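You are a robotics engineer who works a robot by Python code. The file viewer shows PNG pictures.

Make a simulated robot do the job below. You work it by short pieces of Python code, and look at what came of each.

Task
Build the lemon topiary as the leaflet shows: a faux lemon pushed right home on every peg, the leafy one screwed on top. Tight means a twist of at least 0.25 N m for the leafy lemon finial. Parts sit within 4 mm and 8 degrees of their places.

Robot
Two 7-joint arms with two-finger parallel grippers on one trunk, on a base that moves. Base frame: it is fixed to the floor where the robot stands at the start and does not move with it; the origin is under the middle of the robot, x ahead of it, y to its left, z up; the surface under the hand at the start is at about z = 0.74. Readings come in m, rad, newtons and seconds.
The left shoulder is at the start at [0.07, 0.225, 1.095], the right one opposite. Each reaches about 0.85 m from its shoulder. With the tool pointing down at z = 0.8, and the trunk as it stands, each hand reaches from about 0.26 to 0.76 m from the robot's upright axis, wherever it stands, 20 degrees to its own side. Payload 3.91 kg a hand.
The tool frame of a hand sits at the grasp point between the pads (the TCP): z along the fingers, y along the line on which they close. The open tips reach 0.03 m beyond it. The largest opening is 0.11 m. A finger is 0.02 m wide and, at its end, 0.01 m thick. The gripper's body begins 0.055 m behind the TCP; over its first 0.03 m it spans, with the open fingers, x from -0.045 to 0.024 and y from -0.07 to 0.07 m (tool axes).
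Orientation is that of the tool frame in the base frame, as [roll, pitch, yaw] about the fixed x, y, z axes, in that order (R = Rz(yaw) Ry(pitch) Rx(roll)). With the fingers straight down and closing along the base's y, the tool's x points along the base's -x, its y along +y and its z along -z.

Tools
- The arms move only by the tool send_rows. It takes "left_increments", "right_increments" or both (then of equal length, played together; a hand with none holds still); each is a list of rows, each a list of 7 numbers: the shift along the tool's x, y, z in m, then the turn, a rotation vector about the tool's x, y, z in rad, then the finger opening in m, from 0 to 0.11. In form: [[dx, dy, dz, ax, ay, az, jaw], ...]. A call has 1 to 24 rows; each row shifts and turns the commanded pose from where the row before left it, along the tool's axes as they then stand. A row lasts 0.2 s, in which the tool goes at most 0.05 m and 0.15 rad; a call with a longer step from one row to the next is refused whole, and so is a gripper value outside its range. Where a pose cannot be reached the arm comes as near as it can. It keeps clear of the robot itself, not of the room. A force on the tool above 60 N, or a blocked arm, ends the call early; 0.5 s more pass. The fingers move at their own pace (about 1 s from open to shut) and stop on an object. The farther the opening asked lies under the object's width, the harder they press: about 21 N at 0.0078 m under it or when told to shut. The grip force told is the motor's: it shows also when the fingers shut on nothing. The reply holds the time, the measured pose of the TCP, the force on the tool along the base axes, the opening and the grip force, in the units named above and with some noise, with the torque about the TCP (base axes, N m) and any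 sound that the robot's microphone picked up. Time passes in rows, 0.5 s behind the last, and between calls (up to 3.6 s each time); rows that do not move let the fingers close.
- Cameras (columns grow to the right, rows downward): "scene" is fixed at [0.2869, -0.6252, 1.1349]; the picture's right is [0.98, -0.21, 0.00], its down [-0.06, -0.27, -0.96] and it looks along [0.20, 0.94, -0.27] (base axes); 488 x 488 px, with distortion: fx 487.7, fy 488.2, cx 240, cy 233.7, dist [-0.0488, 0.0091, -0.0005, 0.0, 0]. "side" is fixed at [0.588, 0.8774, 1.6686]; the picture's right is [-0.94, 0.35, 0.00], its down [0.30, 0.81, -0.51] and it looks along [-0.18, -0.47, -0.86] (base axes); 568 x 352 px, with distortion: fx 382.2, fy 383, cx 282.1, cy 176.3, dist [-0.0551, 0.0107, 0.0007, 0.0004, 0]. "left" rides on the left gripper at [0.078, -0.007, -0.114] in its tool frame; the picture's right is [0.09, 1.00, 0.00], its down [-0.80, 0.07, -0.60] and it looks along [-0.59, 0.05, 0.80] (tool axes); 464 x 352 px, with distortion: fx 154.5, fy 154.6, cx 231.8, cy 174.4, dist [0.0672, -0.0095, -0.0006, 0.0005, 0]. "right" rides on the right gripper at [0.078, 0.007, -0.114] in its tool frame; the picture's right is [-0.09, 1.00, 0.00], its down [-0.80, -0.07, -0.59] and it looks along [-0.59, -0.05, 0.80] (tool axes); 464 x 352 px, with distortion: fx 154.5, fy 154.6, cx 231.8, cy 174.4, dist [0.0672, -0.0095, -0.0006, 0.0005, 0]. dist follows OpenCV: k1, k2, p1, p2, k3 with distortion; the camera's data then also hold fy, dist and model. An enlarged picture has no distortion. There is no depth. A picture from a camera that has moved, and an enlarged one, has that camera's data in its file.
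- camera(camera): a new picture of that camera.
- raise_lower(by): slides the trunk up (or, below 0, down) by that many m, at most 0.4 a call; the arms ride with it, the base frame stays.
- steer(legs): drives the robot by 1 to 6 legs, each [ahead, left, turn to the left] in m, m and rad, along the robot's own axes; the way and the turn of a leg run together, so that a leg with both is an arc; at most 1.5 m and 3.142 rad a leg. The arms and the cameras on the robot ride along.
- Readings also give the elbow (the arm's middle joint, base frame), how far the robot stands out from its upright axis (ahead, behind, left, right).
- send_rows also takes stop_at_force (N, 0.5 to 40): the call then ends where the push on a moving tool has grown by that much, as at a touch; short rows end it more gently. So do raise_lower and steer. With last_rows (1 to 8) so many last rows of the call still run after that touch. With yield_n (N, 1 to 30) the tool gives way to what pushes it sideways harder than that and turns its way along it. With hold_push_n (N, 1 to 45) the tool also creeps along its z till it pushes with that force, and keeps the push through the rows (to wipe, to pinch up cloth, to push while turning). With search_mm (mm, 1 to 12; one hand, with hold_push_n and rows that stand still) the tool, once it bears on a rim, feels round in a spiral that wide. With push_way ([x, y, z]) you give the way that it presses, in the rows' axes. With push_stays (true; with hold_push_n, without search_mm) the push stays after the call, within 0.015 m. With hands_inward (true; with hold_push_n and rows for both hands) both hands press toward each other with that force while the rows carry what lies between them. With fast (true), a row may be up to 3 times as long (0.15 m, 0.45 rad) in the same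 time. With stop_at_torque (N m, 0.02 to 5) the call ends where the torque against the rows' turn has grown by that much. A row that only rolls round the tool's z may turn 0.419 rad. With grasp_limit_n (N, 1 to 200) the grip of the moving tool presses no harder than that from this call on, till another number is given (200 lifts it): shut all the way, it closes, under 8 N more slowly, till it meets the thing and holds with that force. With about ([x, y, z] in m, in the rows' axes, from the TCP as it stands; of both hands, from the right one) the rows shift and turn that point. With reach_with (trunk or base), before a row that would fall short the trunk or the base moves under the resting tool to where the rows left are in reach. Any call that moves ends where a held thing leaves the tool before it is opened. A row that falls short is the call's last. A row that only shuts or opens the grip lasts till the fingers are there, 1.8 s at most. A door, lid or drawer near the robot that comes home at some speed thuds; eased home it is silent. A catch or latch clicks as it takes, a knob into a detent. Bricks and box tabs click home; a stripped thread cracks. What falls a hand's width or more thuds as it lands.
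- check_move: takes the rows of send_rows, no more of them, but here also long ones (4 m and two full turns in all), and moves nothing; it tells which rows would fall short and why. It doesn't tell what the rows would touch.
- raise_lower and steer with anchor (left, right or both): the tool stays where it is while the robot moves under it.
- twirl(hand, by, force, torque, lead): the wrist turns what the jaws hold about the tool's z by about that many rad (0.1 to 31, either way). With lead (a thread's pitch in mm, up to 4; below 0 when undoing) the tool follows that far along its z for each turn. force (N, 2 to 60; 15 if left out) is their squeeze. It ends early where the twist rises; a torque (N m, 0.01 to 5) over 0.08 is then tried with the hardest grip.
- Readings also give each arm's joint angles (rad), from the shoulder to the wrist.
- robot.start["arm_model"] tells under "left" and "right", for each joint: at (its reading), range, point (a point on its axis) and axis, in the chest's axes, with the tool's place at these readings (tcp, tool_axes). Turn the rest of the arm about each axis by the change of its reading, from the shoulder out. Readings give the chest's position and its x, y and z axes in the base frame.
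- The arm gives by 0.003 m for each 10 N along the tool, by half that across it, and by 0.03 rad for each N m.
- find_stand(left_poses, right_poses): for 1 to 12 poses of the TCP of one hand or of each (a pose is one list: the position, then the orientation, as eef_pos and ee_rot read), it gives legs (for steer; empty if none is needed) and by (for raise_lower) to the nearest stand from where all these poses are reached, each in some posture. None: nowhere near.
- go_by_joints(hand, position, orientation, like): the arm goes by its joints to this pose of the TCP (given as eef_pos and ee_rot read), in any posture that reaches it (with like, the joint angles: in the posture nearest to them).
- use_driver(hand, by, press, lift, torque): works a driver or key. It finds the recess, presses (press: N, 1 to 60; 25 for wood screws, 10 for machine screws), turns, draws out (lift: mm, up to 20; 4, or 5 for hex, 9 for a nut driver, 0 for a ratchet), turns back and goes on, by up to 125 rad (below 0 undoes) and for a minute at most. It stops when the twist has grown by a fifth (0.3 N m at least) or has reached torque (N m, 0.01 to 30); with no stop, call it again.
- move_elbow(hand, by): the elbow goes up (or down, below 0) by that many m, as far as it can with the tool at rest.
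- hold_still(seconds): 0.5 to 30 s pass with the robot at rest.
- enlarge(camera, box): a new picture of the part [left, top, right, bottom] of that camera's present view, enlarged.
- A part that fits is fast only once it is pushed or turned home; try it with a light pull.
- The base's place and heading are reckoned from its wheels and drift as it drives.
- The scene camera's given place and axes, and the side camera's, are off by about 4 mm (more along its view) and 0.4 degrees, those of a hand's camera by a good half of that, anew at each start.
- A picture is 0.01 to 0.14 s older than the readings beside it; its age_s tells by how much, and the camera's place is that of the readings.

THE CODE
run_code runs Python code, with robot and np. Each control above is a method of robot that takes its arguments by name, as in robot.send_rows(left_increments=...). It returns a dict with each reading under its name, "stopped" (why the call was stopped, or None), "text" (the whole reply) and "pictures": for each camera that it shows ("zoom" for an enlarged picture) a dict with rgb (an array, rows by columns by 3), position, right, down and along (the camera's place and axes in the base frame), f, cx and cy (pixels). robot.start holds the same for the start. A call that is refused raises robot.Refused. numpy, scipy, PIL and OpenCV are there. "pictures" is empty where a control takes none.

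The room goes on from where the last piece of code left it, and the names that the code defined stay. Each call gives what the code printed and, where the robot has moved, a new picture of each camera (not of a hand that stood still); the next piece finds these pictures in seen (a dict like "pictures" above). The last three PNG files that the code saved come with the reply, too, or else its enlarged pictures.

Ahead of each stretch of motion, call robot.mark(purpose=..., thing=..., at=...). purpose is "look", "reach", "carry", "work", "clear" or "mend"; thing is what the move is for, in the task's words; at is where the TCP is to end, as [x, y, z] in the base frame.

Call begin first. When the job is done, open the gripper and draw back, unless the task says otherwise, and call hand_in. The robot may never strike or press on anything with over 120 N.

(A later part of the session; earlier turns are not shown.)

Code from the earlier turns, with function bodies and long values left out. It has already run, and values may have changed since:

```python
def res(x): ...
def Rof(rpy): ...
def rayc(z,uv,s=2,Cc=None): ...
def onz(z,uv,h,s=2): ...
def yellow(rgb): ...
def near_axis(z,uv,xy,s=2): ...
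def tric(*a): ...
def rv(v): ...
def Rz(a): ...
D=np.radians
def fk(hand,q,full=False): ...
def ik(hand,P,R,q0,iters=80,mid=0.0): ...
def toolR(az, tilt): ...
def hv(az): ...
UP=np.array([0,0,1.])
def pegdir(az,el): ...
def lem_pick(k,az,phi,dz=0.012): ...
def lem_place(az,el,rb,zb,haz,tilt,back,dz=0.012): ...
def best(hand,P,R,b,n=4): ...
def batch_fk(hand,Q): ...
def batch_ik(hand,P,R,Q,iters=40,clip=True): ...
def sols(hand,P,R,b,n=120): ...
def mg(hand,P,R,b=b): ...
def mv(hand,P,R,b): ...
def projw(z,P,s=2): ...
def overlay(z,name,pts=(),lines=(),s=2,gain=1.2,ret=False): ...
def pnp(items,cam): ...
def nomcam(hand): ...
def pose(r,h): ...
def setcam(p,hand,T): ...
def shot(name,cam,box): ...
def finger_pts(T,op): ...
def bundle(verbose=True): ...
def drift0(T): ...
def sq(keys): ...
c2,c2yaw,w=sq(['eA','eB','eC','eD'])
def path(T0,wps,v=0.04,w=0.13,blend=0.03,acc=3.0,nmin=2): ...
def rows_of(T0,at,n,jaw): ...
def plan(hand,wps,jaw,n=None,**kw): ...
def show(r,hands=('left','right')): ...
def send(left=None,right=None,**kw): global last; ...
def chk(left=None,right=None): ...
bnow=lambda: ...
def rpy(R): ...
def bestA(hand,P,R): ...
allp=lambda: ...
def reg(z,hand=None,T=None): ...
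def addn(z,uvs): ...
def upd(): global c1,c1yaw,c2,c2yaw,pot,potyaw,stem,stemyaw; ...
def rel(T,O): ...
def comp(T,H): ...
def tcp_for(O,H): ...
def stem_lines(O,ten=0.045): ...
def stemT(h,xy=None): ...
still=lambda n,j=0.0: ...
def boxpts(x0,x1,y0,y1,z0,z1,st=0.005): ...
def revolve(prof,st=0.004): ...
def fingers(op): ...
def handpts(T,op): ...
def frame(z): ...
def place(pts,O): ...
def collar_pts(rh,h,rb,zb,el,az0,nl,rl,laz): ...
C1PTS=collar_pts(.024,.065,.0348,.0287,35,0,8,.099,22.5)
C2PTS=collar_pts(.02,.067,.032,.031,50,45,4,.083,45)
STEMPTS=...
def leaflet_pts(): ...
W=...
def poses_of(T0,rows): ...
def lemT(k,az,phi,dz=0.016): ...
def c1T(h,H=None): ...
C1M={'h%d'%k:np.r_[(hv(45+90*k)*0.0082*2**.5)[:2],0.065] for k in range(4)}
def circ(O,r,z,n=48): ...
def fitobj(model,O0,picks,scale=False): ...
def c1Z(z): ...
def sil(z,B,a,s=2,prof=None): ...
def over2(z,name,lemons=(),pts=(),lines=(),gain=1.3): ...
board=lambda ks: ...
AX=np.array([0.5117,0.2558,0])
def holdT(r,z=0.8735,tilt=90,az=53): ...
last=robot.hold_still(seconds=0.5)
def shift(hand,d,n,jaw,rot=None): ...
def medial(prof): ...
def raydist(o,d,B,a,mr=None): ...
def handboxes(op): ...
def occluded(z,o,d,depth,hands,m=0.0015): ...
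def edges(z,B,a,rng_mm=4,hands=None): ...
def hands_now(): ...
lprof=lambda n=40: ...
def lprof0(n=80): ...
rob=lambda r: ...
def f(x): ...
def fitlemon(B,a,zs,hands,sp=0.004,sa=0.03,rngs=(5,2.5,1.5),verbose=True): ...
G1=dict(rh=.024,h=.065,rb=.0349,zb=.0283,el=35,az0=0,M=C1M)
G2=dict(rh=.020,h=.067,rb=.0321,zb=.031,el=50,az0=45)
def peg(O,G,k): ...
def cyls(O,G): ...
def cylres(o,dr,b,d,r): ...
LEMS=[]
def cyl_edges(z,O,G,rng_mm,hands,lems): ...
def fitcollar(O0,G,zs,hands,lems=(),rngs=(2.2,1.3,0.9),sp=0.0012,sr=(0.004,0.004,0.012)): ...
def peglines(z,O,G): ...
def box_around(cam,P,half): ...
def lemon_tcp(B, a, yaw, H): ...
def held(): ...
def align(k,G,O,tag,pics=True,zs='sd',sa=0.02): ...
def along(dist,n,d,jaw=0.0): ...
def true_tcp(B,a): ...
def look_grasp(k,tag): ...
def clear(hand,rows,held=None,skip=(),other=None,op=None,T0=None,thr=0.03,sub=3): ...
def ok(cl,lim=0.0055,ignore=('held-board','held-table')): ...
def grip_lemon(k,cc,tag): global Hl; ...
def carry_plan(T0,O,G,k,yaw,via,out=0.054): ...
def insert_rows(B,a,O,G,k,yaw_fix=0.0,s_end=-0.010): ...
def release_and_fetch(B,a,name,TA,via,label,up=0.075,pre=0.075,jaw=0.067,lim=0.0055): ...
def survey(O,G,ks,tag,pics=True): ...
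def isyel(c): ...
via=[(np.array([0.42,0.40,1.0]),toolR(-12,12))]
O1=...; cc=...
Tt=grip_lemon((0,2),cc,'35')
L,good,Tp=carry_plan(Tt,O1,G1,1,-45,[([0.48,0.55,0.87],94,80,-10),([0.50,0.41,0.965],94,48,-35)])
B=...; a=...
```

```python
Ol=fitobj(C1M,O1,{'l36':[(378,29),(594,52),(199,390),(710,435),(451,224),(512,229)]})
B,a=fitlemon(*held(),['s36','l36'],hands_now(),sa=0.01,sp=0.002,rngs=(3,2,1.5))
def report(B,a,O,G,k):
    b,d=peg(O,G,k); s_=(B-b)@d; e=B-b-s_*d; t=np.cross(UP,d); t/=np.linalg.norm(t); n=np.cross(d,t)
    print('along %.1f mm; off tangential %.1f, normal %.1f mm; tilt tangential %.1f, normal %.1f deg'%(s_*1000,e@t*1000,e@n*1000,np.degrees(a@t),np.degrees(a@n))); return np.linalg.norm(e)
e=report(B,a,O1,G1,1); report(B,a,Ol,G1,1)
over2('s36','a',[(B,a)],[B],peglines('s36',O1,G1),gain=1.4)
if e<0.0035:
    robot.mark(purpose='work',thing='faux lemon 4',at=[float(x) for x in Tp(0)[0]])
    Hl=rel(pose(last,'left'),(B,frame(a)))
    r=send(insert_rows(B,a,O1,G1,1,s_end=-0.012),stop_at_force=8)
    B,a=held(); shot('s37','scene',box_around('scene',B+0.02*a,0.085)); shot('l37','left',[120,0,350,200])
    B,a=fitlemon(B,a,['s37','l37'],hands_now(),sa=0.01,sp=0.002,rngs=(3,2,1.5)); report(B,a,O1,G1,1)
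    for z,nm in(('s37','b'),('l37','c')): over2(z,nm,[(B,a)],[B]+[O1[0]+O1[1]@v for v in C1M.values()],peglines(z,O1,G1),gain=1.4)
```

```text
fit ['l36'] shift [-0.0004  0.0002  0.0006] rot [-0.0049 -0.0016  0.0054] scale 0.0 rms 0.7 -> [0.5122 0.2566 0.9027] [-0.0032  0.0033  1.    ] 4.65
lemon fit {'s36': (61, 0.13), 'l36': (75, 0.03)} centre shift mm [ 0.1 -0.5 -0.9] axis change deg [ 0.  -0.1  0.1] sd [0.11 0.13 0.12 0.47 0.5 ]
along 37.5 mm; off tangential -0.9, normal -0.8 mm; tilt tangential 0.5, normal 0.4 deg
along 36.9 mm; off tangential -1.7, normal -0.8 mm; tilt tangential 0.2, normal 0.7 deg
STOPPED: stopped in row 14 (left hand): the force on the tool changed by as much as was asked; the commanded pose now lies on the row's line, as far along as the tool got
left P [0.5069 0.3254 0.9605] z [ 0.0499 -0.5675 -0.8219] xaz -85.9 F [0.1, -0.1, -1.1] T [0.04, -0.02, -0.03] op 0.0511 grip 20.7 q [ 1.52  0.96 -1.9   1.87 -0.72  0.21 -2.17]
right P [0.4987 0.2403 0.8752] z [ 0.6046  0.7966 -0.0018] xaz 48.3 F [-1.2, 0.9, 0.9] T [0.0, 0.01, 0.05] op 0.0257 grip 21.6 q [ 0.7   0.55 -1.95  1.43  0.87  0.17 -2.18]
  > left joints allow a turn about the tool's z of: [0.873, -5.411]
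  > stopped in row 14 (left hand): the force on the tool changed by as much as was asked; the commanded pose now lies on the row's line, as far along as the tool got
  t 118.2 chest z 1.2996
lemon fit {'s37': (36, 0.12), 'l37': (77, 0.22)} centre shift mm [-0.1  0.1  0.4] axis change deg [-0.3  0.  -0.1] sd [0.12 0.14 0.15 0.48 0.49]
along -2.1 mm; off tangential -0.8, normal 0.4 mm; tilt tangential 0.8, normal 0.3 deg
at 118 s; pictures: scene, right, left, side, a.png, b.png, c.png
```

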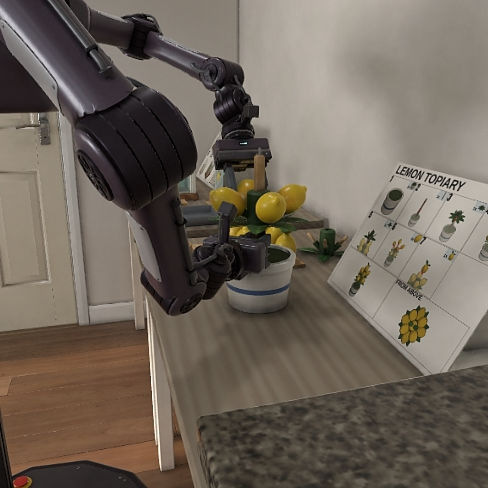

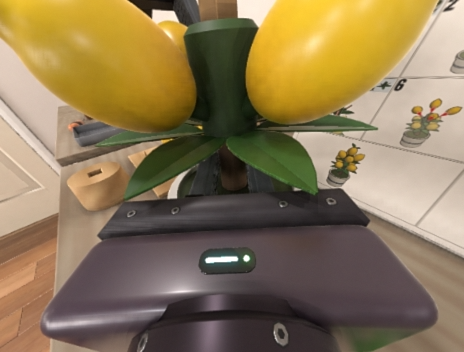

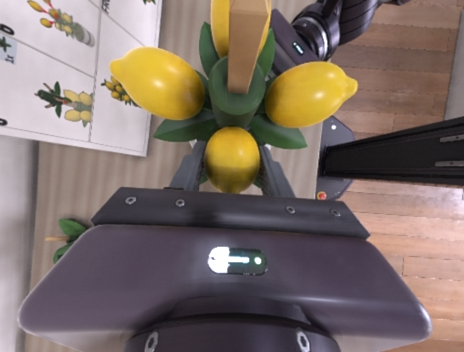

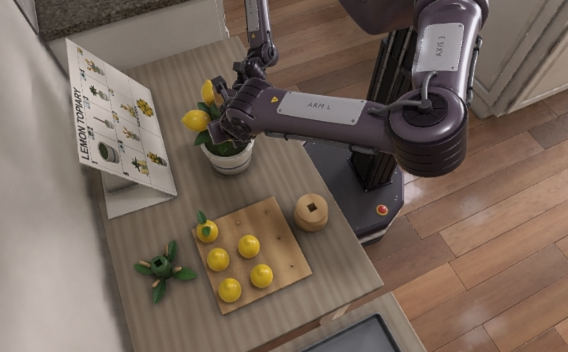

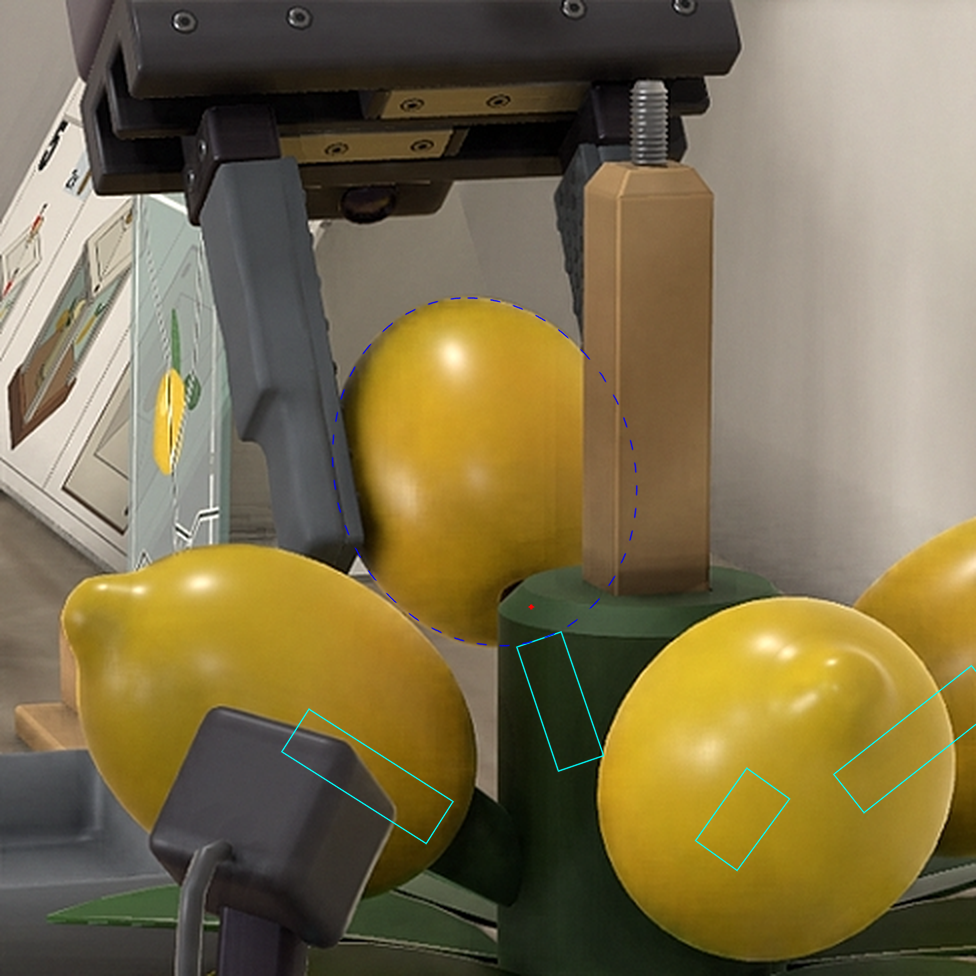

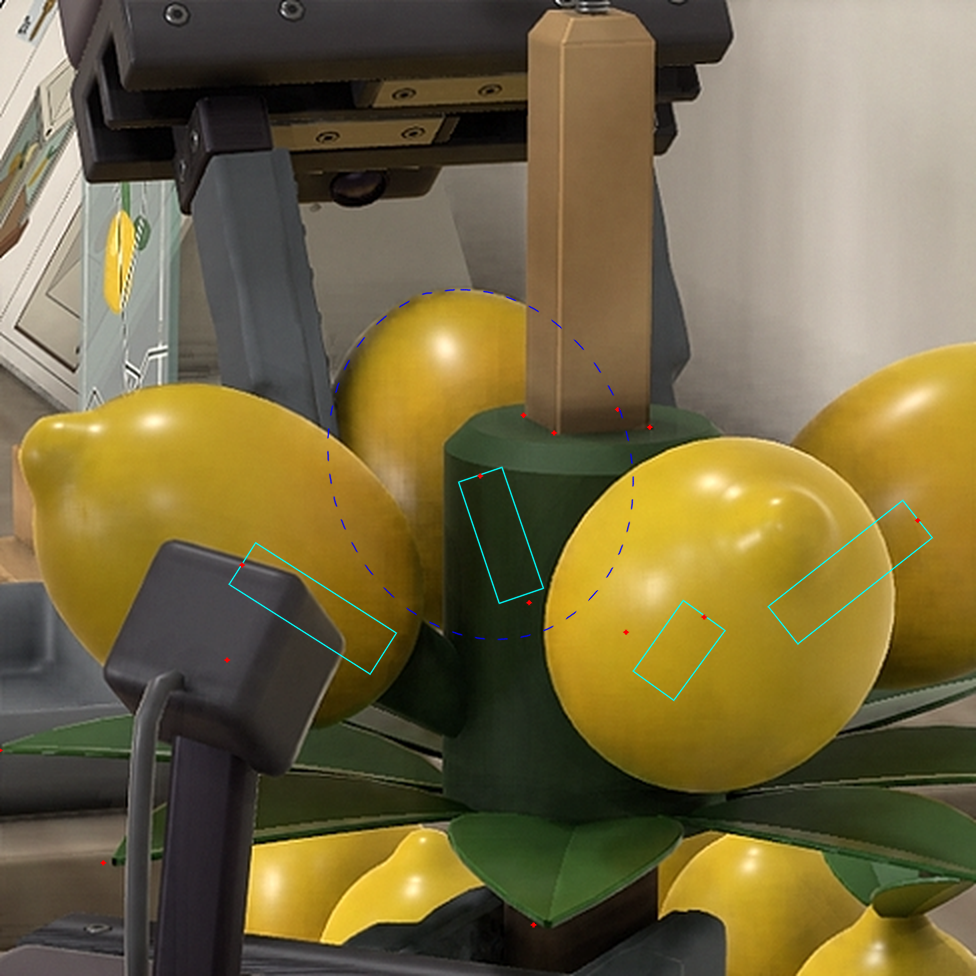

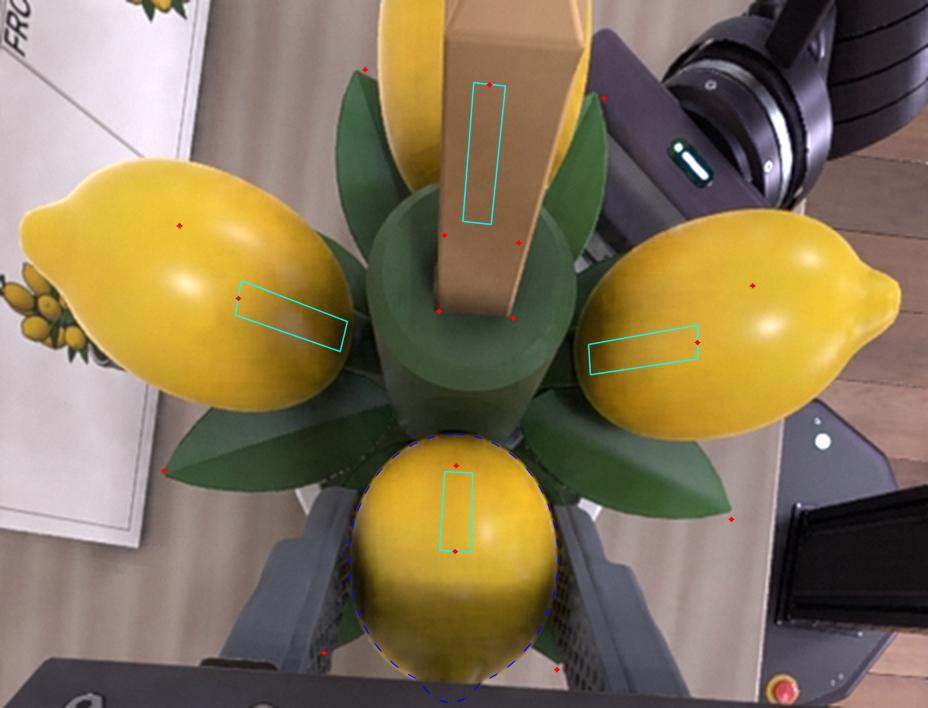

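```python
O1=(O1[0]+np.array([0,-0.0008,0]),Rz(D(1.0))@O1[1]); W['c1']=place(C1PTS,O1)
c2yaw=16.1
Rc2=toolR(c2yaw,42); Tc2=(np.r_[c2[:2],0.7945]-0.017*Rc2[:,2],Rc2)
via=[(np.array([0.62,0.46,0.99]),toolR(-30,36))]
if release_and_fetch(B,a,'L1',Tc2,via,('faux lemon 4','small leaf collar'),up=0.06,pre=0.06,jaw=0.058):
    C2M={'h%d'%k:np.r_[(hv(45+90*k)*0.00825*2**.5)[:2],0.067] for k in range(4)}
    C2M.update({'l%d'%k:hv(44.6+90*k)*0.0827+UP*0.0057 for k in range(4)}); C2M.update({'p%d'%k:hv(45+90*k)*0.0505+UP*0.0538 for k in range(4)})
    O2t=(np.r_[c2[:2],0.7398],Rz(D(c2yaw)))
    O1=survey(O1,G1,[0,1,2,3],'38')
    shot('l38','left',[140,60,320,200]); overlay('l38','c',[O2t[0]+O2t[1]@v for v in C2M.values()],peglines('l38',O2t,G2))
```

```text
left clearance {'L1': (0.0068, 0.7), 'c2': (0.009, 20.3), 'fleaves': (0.0122, 22.0), 'c1': (0.0214, 0.3), 'L2': (0.0217, 0.3), 'L0': (0.0219, 0.3)}
check: 22 every row is in reach
left P [0.5068 0.3256 0.9603] z [ 0.0479 -0.5676 -0.8219] xaz -85.9 F [-0.4, 0.7, -0.3] T [0.0, -0.01, -0.03] op 0.0667 grip 0.0 q [ 1.52  0.96 -1.9   1.87 -0.72  0.21 -2.17]
right P [0.4988 0.2402 0.8752] z [ 0.6045  0.7966 -0.0037] xaz 40.8 F [-1.8, 0.7, 0.2] T [0.01, 0.03, 0.05] op 0.0257 grip 21.0 q [ 0.7   0.55 -1.95  1.43  0.87  0.17 -2.18]
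  > left joints allow a turn about the tool's z of: [0.873, -5.411]
  t 118.9 chest z 1.2997
left P [0.7511 0.5136 0.8043] z [ 0.6424  0.1789 -0.7452] xaz 16.0 F [1.0, -0.2, 0.0] T [-0.02, 0.0, -0.01] op 0.0578 grip 0.2 q [ 1.1   0.5  -1.78  0.82 -0.34 -0.42 -1.09]
right P [0.4987 0.2401 0.8751] z [ 0.6077  0.7941 -0.0001] xaz 100.2 F [-1.3, -1.2, 1.8] T [-0.04, 0.0, -0.02] op 0.0257 grip 21.0 q [ 0.7   0.55 -1.95  1.44  0.87  0.16 -2.18]
  > left joints allow a turn about the tool's z of: [2.618, -5.934]
  t 123.7 chest z 1.2983
collar fit [0.5128 0.2557 0.9021] [-0.0014 -0.0015  1.    ] 5.34 shift mm [0.2 0.2 0. ] [('s', 4, -0.0), ('d', 4, 0.1), ('d', 4, 0.1)]
peg 0 along mm -1.2 off 0.8 angle 3.8
peg 1 along mm -0.7 off 1.2 angle 3.6
peg 2 along mm -1.2 off 0.6 angle 1.2
peg 3 along mm -1.5 off 1.5 angle 0.5
at 124 s; pictures: scene, right, left, side, a.png, b.png, c.png
```

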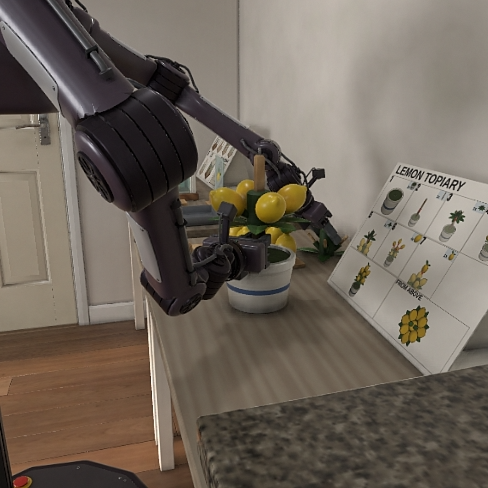

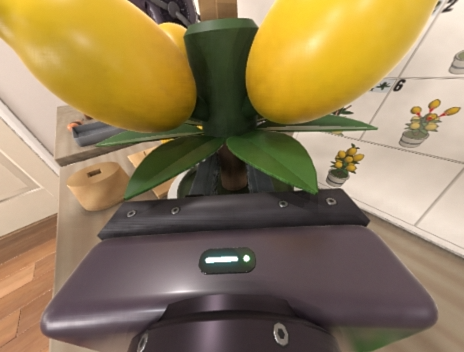

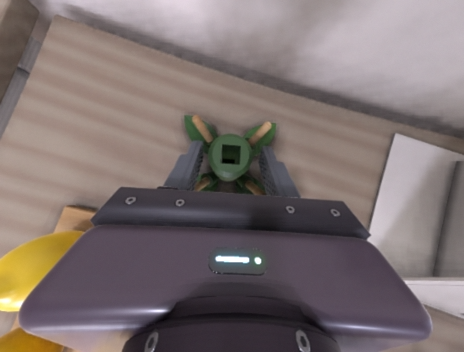

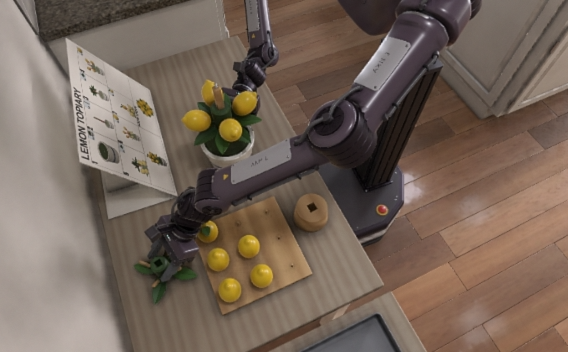

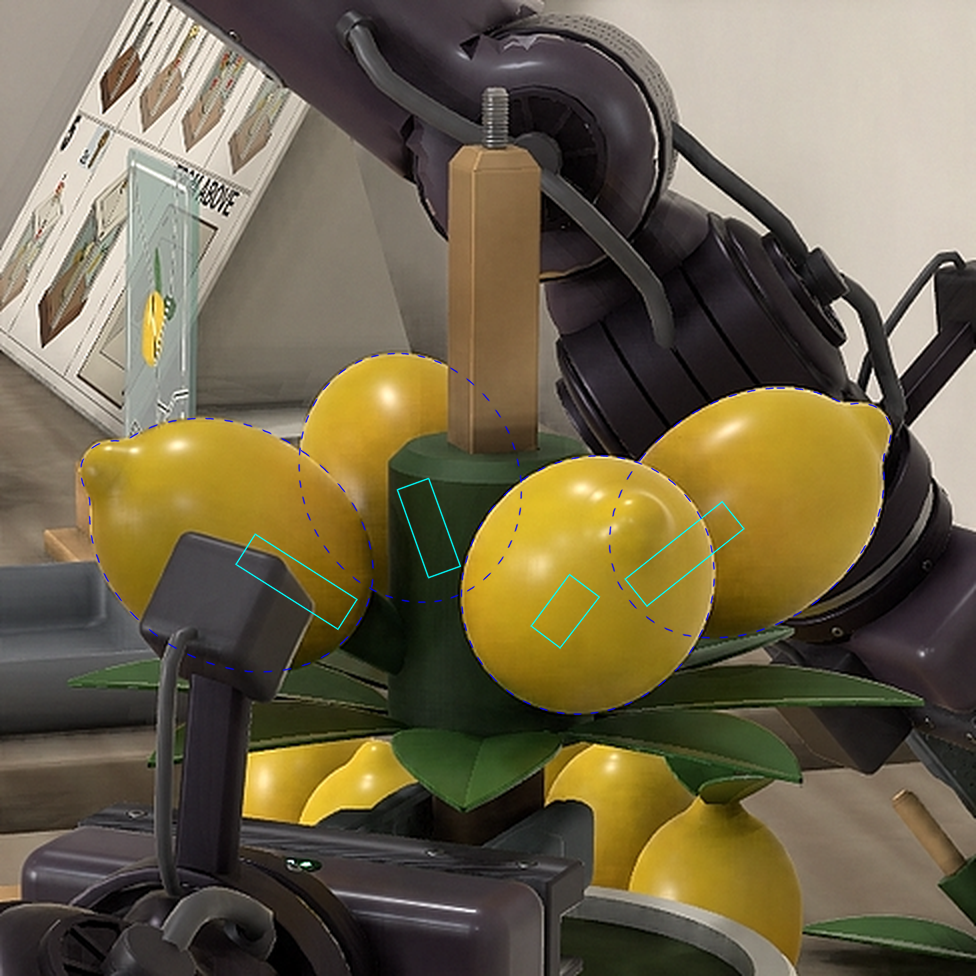

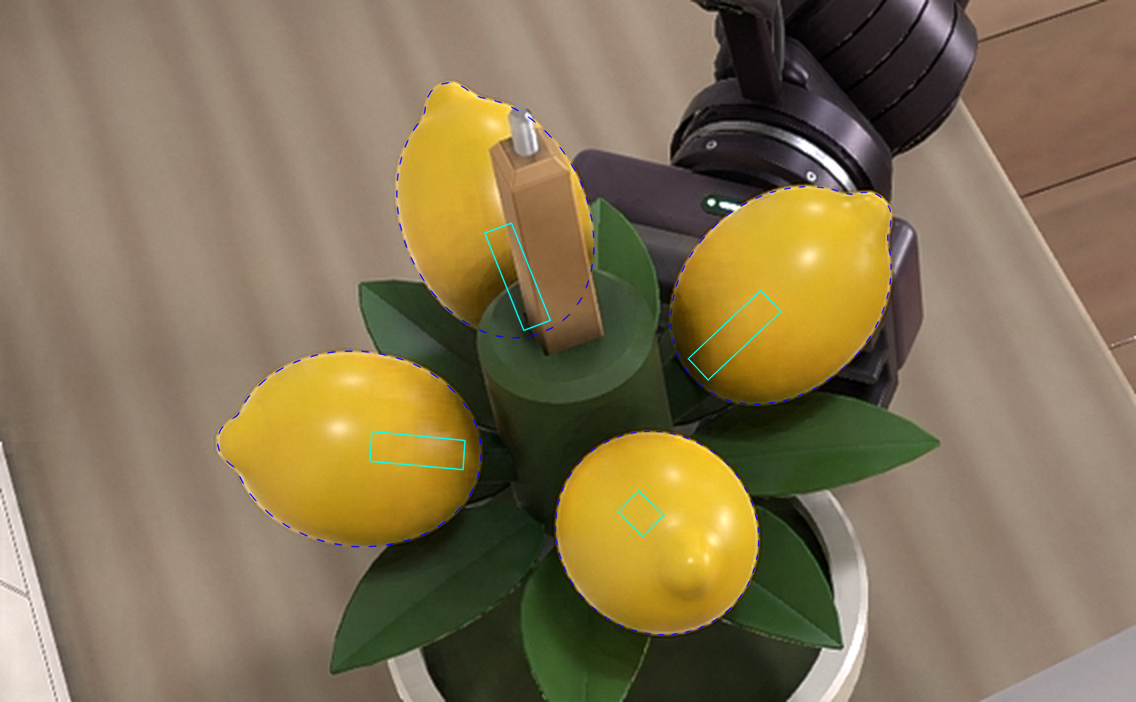

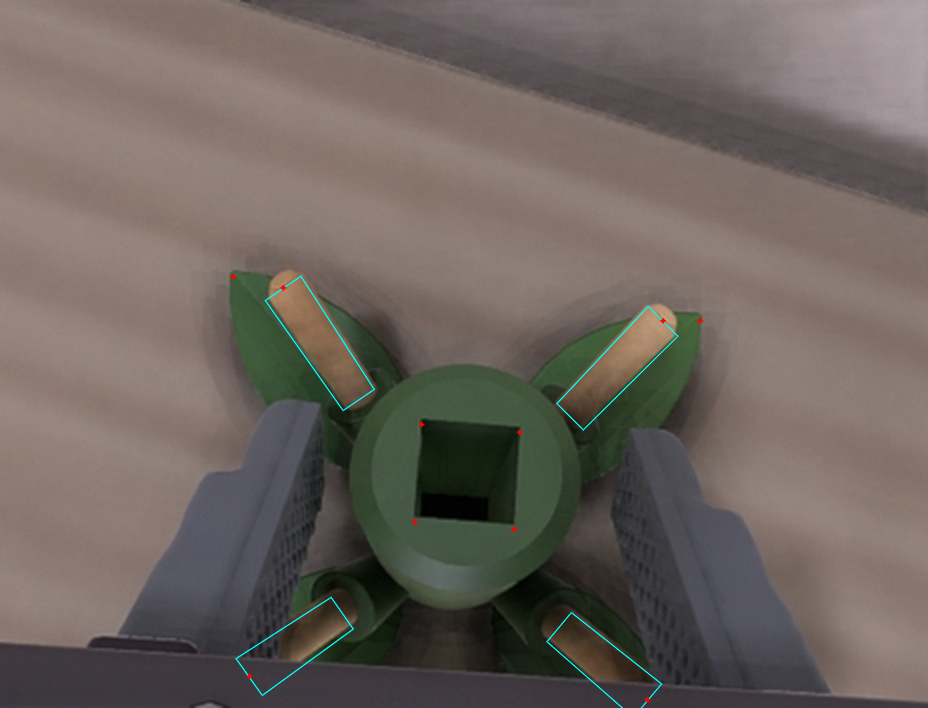

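```python
Of=fitobj(C2M,O2t,{'l38':[(421,419),(520,426),(515,524),(414,517),(231,270),(701,313)]})
T=pose(last,'left'); cc=T[1].T@(Of[0]+0.055*UP-T[0]); print(cc)
send([[0,float(cc[1]+0.0006),0,0,0,0,0.05]]+still(1))
shot('l39','left',[140,60,320,200]); overlay('l39','a',[Of[0]+Of[1]@v for v in C2M.values()])
SM={'tip':np.array([0,0,0.2055])}; SM.update({'s%d'%k:hv(45+90*k)*0.008*2**.5+UP*0.189 for k in range(4)})
Osn=(np.array([0.5125,0.2555,0.8413]),Rz(D(4.3)))
shot('s39','scene',box_around('scene',AX+UP*1.01,0.06)); shot('d39','side',box_around('side',AX+UP*1.01,0.05))
overlay('s39','b',[Osn[0]+Osn[1]@v for v in SM.values()],gain=1.5); overlay('d39','c',[Osn[0]+Osn[1]@v for v in SM.values()],gain=1.5)
```

```text
fit ['l38'] shift [0.001  0.0003 0.0012] rot [ 0.0018 -0.0065  0.003 ] scale -0.0 rms 0.22 -> [0.7624 0.5192 0.741 ] [-0.0065 -0.0018  1.    ] 16.27
[ 0.0037 -0.0024  0.0145]
left P [0.7519 0.5162 0.8054] z [ 0.6387  0.1837 -0.7472] xaz 16.1 F [0.3, 0.6, 0.0] T [0.09, 0.02, 0.0] op 0.0388 grip 20.6 q [ 1.1   0.51 -1.78  0.82 -0.34 -0.42 -1.09]
right P [0.4987 0.2401 0.8751] z [ 0.6063  0.7952 -0.0009] xaz 112.1 F [-1.2, -0.3, 2.6] T [-0.01, -0.04, -0.02] op 0.0257 grip 20.9 q [ 0.7   0.55 -1.95  1.44  0.88  0.16 -2.18]
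  > left joints allow a turn about the tool's z of: [2.618, -5.934]
  t 125.0 chest z 1.2983
at 125 s; pictures: scene, right, left, side, a.png, b.png, c.png
```

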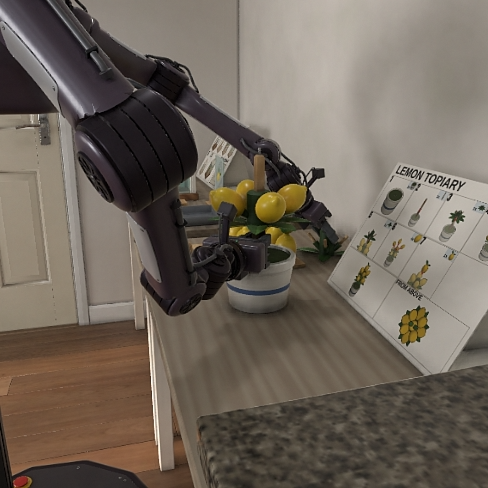

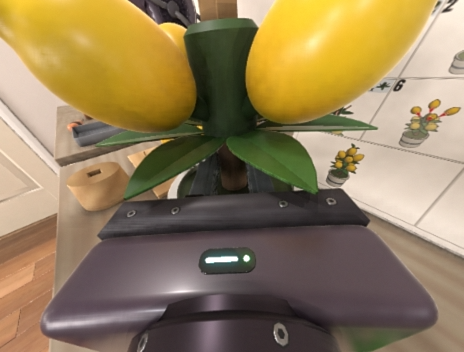

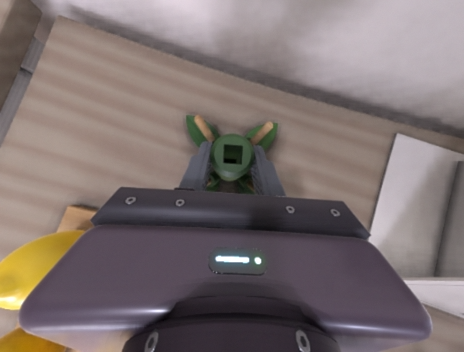

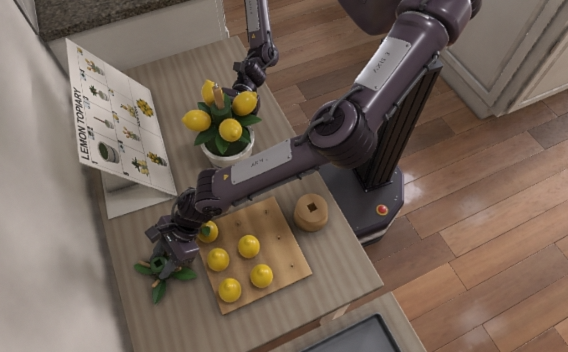

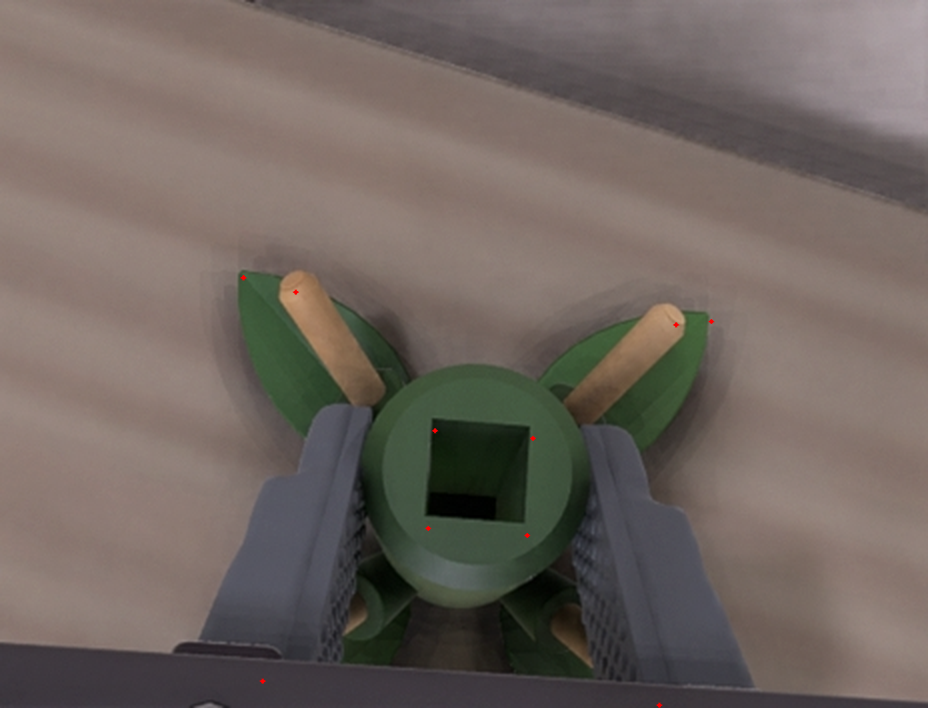

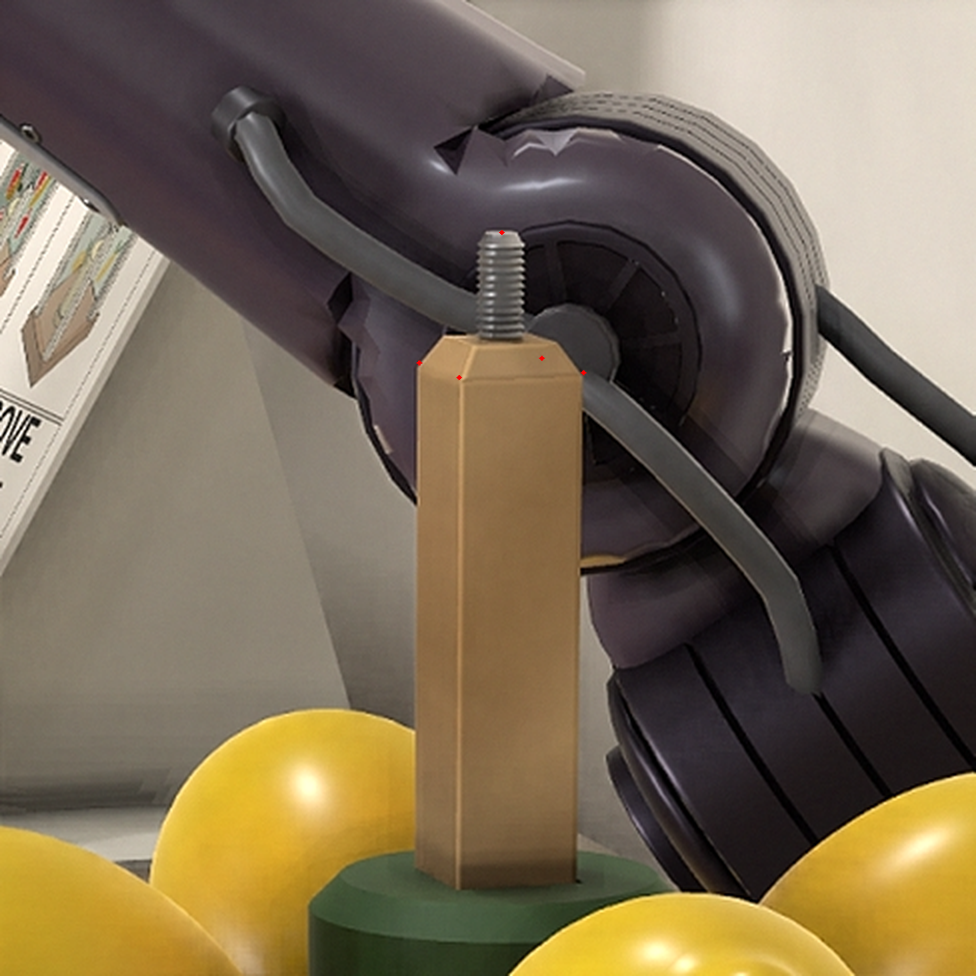

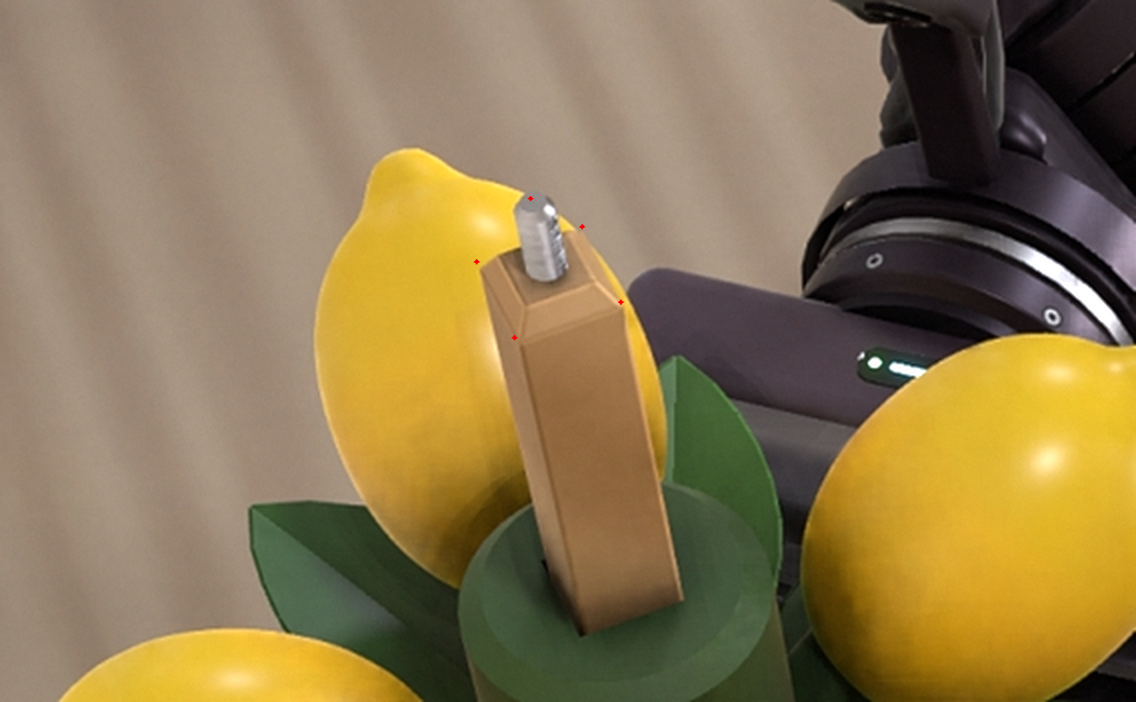

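```python
Of=fitobj(C2M,O2t,{'l39':[(432,418),(530,426),(525,523),(425,516),(240,270),(709,314)]})
Of=(Of[0]+0.067*Of[1][:,2]-0.067*UP,Rz(D(16.2)))
Hc2=rel(pose(last,'left'),Of)
STOP=tric(('s39',(501,232)),('d39',(533,205))); print('screw tip',STOP)
Osn=fitobj(SM,Osn,{'s39':[(501,232),(418,366),(461,380),(582,375)],'d39':[(533,205),(480,270),(521,345),(623,307)]})
W.pop('c2'); W['stem']=place(STEMPTS,(np.r_[STOP[:2],0.8413],Rz(D(4.8))))
def c2T(z,xy=None,yaw=4.6,H=None): return tcp_for((np.r_[STOP[:2] if xy is None else xy,z],Rz(D(yaw))),H or Hc2)
T=pose(last,'left'); T0=(T[0]+O2t[0]-Of[0],T[1])
wp=[(T0[0]+UP*0.07,T0[1]),c2T(0.99,[0.70,0.46],13),c2T(1.072,[0.60,0.35],8),c2T(1.072),c2T(1.053)]
at,m=path(T0,wp,v=[0.03,0.042,0.042,0.035,0.014],blend=0.02); L=rows_of(T0,at,m,0.0)
cl=clear('left',L,held=(C2PTS,Hc2),op=0.04,T0=T0); c=chk(L)
if ok(cl) and 'every row' in c['text']:
    robot.mark(purpose='carry',thing='small leaf collar',at=[float(x) for x in c2T(0.967)[0]])
    send(L+still(1))
    O2=comp(pose(last,'left'),Hc2)
    shot('s40','scene',box_around('scene',AX+UP*1.07,0.1)); shot('d40','side',box_around('side',AX+UP*1.07,0.075)); shot('l40','left',[140,60,320,200])
    O2=fitcollar(O2,G2,['s40','d40'],hands_now(),LEMS,rngs=(3,2,1.2,0.9),sp=0.003,sr=(0.006,0.006,0.01))
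    for z,nm in(('s40','a'),('d40','b'),('l40','c')): overlay(z,nm,[O2[0]+O2[1]@v for v in C2M.values()]+[STOP],peglines(z,O2,G2)+[circ(O2,.02,0)],gain=1.5)
```

```text
fit ['l39'] shift [0.0023 0.0014 0.0019] rot [ 0.0022 -0.0019  0.0039] scale 0.0 rms 0.15 -> [0.7637 0.5203 0.7417] [-0.0019 -0.0022  1.    ] 16.32
screw tip [0.5126 0.2567 1.0467]
fit ['s39', 'd39'] shift [-0.0004  0.0007 -0.0004] rot [-0.0014  0.0024  0.035 ] scale -0.0 rms 1.15 -> [0.5121 0.2562 0.8409] [0.0024 0.0014 1.    ] 6.3
left clearance {'held-table': (0.0013, 0.3), 'held-stem': (0.0063, 20.0), 'fleaves': (0.0107, 0.3), 'held-board': (0.0225, 0.7)}
check: 20 every row is in reach
left P [0.4989 0.2554 1.1192] z [ 0.6652  0.0467 -0.7452] xaz 4.2 F [-0.4, -0.3, 0.0] T [-0.01, -0.02, 0.0] op 0.0388 grip 20.8 q [ 2.26  0.19 -2.05  2.22 -1.24 -0.3   0.47]
right P [0.4987 0.24   0.875 ] z [0.6038 0.7972 0.0007] xaz -148.9 F [-0.8, -0.1, 4.0] T [0.02, -0.05, 0.04] op 0.0257 grip 20.8 q [ 0.7   0.54 -1.95  1.42  0.88  0.17 -2.17]
  > left joints allow a turn about the tool's z of: [3.665, -2.618]
  t 129.7 chest z 1.3
collar fit [0.5123 0.2571 1.0533] [-0.004   0.0032  1.    ] 4.14 shift mm [ 0.9  0.3 -2.3] [('s', 1, -0.1), ('s', 1, -0.0), ('s', 2, -0.1), ('s', 2, 0.1), ('s', 3, -0.2), ('s', 3, 0.0), ('s', 4, 0.0), ('s', 4, -0.1), ('d', 0, -0.1), ('d', 0, 0.0), ('d', 1, -0.2), ('d', 1, 0.1), ('d', 3, -0.1), ('d', 3, 0.0), ('d', 4, -0.2)]
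at 130 s; pictures: scene, right, left, side, a.png, b.png, c.png
```

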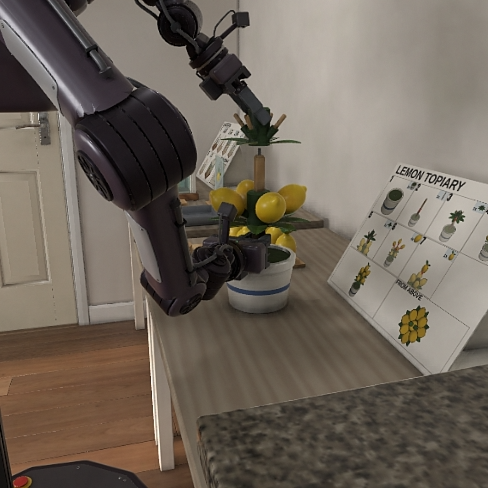

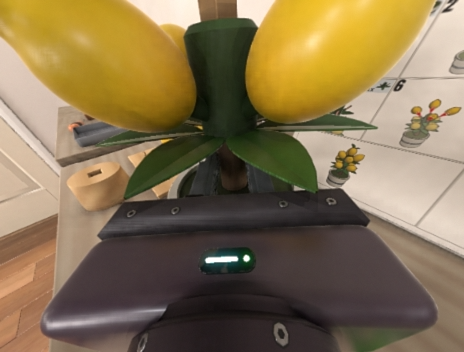

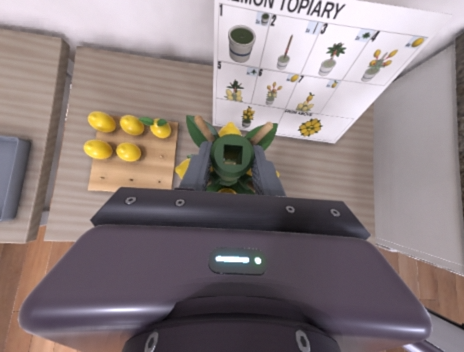

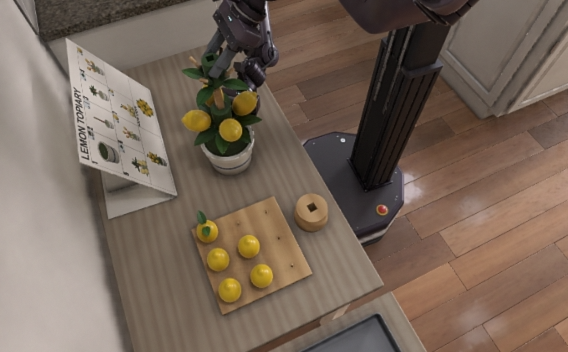

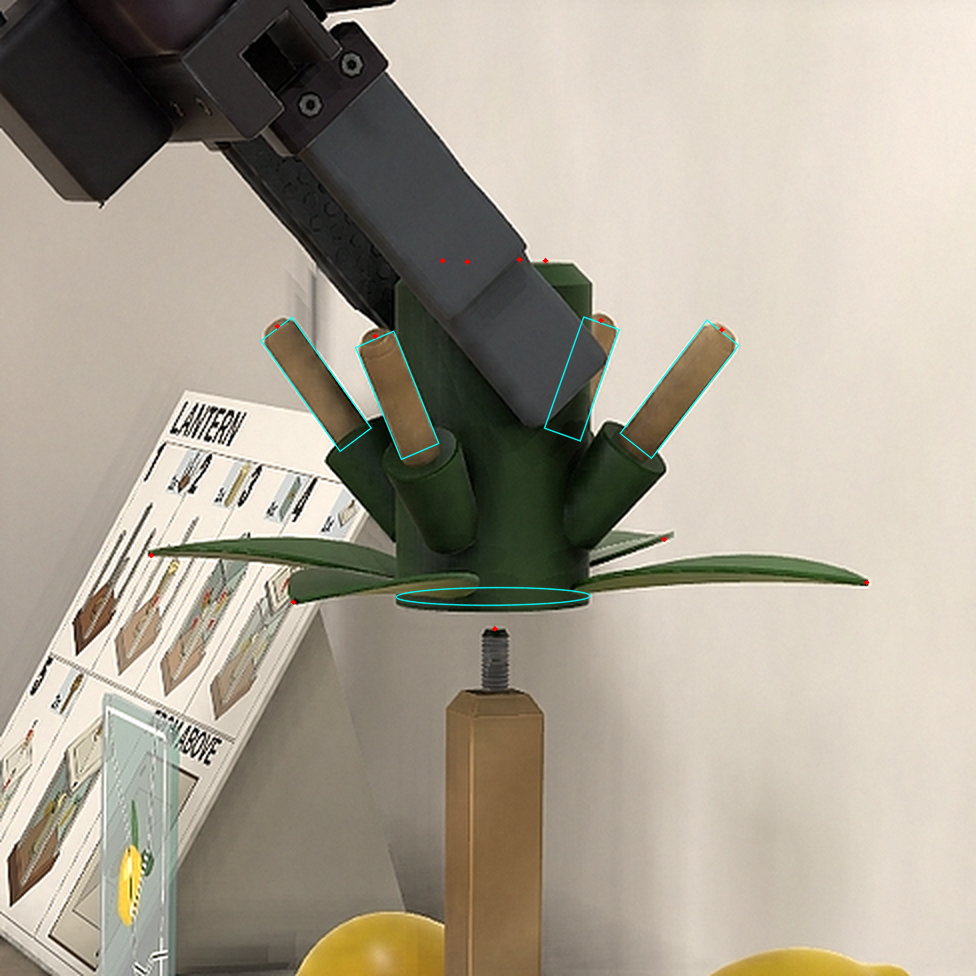

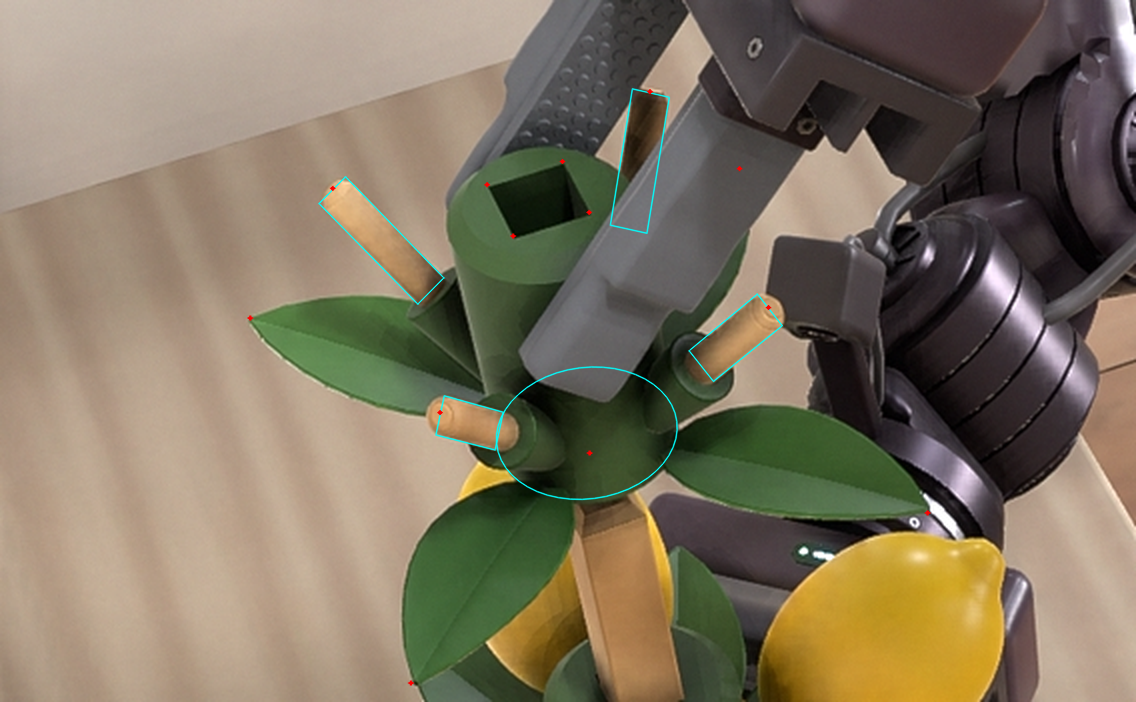

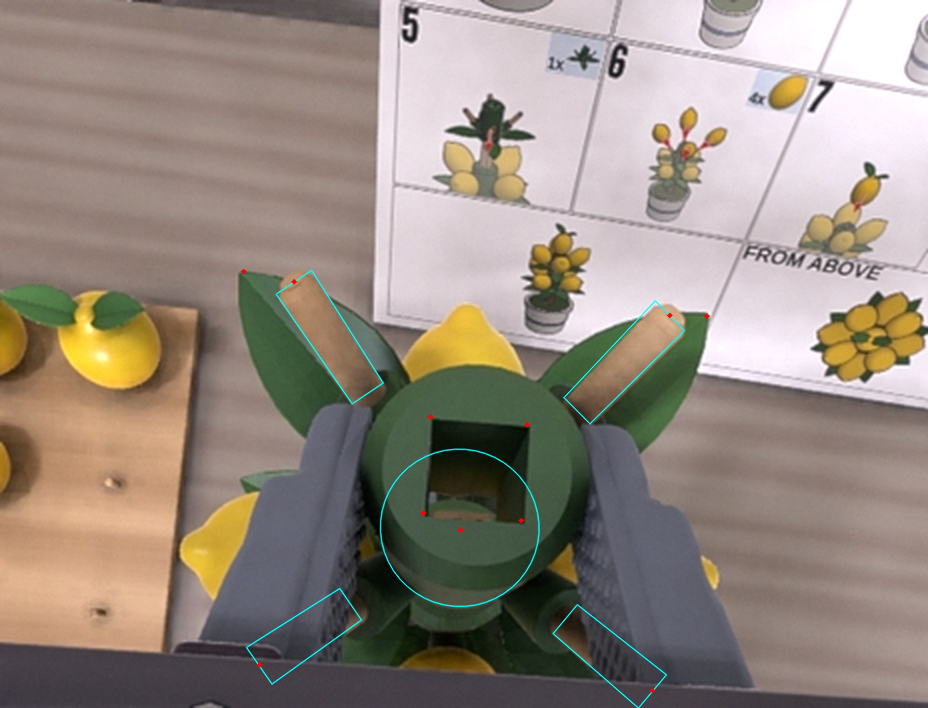

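```python
Hc2=rel(pose(last,'left'),O2)
L=plan('left',[c2T(1.046,yaw=5.0),c2T(0.972,yaw=5.0)],0.0,v=[0.005,0.01],acc=1,blend=0)
Tl=poses_of(pose(last,'left'),L)[-1]; L+=[[*map(float,Tl[1].T@np.array([0,0,-0.002])),0,0,0,0]]*6
clear('left',L[:-4],held=(C2PTS,Hc2),op=0.04,skip=('stem','c1')); chk(L)
robot.mark(purpose='work',thing='small leaf collar',at=[float(x) for x in c2T(0.968)[0]])
send(L,stop_at_force=10)
O2=comp(pose(last,'left'),Hc2); print(O2[0])
shot('s41','scene',box_around('scene',AX+UP*1.0,0.1)); shot('d41','side',box_around('side',AX+UP*0.99,0.075)); shot('l41','left',[140,60,320,200])
O2=fitcollar(O2,G2,['s41','d41'],hands_now(),LEMS,rngs=(2.5,1.2,0.9),sp=0.002,sr=(0.006,0.006,0.015))
for z,nm in(('s41','a'),('d41','b'),('l41','c')): overlay(z,nm,[O2[0]+O2[1]@v for v in C2M.values()]+[STOP],peglines(z,O2,G2),gain=1.5)
```

```text
left clearance {'held-L3': (0.0111, 12.0), 'held-L0': (0.0112, 12.0), 'held-L1': (0.0113, 12.0), 'held-L2': (0.0133, 12.0)}
check: 16 every row is in reach
STOPPED: stopped in row 16 (left hand): the force on the tool changed by as much as was asked; the commanded pose now lies on the row's line, as far along as the tool got
left P [0.5001 0.255  1.0322] z [ 0.6661  0.0548 -0.7438] xaz 5.1 F [0.2, -0.7, 1.5] T [-0.03, -0.02, 0.01] op 0.0388 grip 20.4 q [ 2.08  0.06 -2.2   2.14 -1.18 -0.5   0.55]
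right P [0.4987 0.2401 0.8751] z [ 0.6063  0.7952 -0.0003] xaz 118.1 F [0.4, 1.6, 2.5] T [0.04, -0.01, -0.01] op 0.0257 grip 20.8 q [ 0.7   0.54 -1.95  1.43  0.88  0.17 -2.18]
  > left joints allow a turn about the tool's z of: [2.443, -2.443]
  > stopped in row 16 (left hand): the force on the tool changed by as much as was asked; the commanded pose now lies on the row's line, as far along as the tool got
  t 134.6 chest z 1.2986
[0.5136 0.2568 0.9663]
collar fit [0.513  0.2567 0.9683] [0.0014 0.0039 1.    ] 4.94 shift mm [-0.6 -0.2  2. ] [('s', 1, -0.1), ('s', 1, 0.0), ('s', 2, -0.0), ('s', 2, 0.0), ('s', 3, -0.1), ('s', 3, 0.0), ('s', 4, 0.0), ('s', 4, -0.1), ('d', 0, 0.0), ('d', 0, 0.0), ('d', 1, -0.0), ('d', 1, -0.0), ('d', 3, -0.1), ('d', 3, -0.0), ('d', 4, -0.1)]
at 135 s; pictures: scene, right, left, side, a.png, b.png, c.png
```

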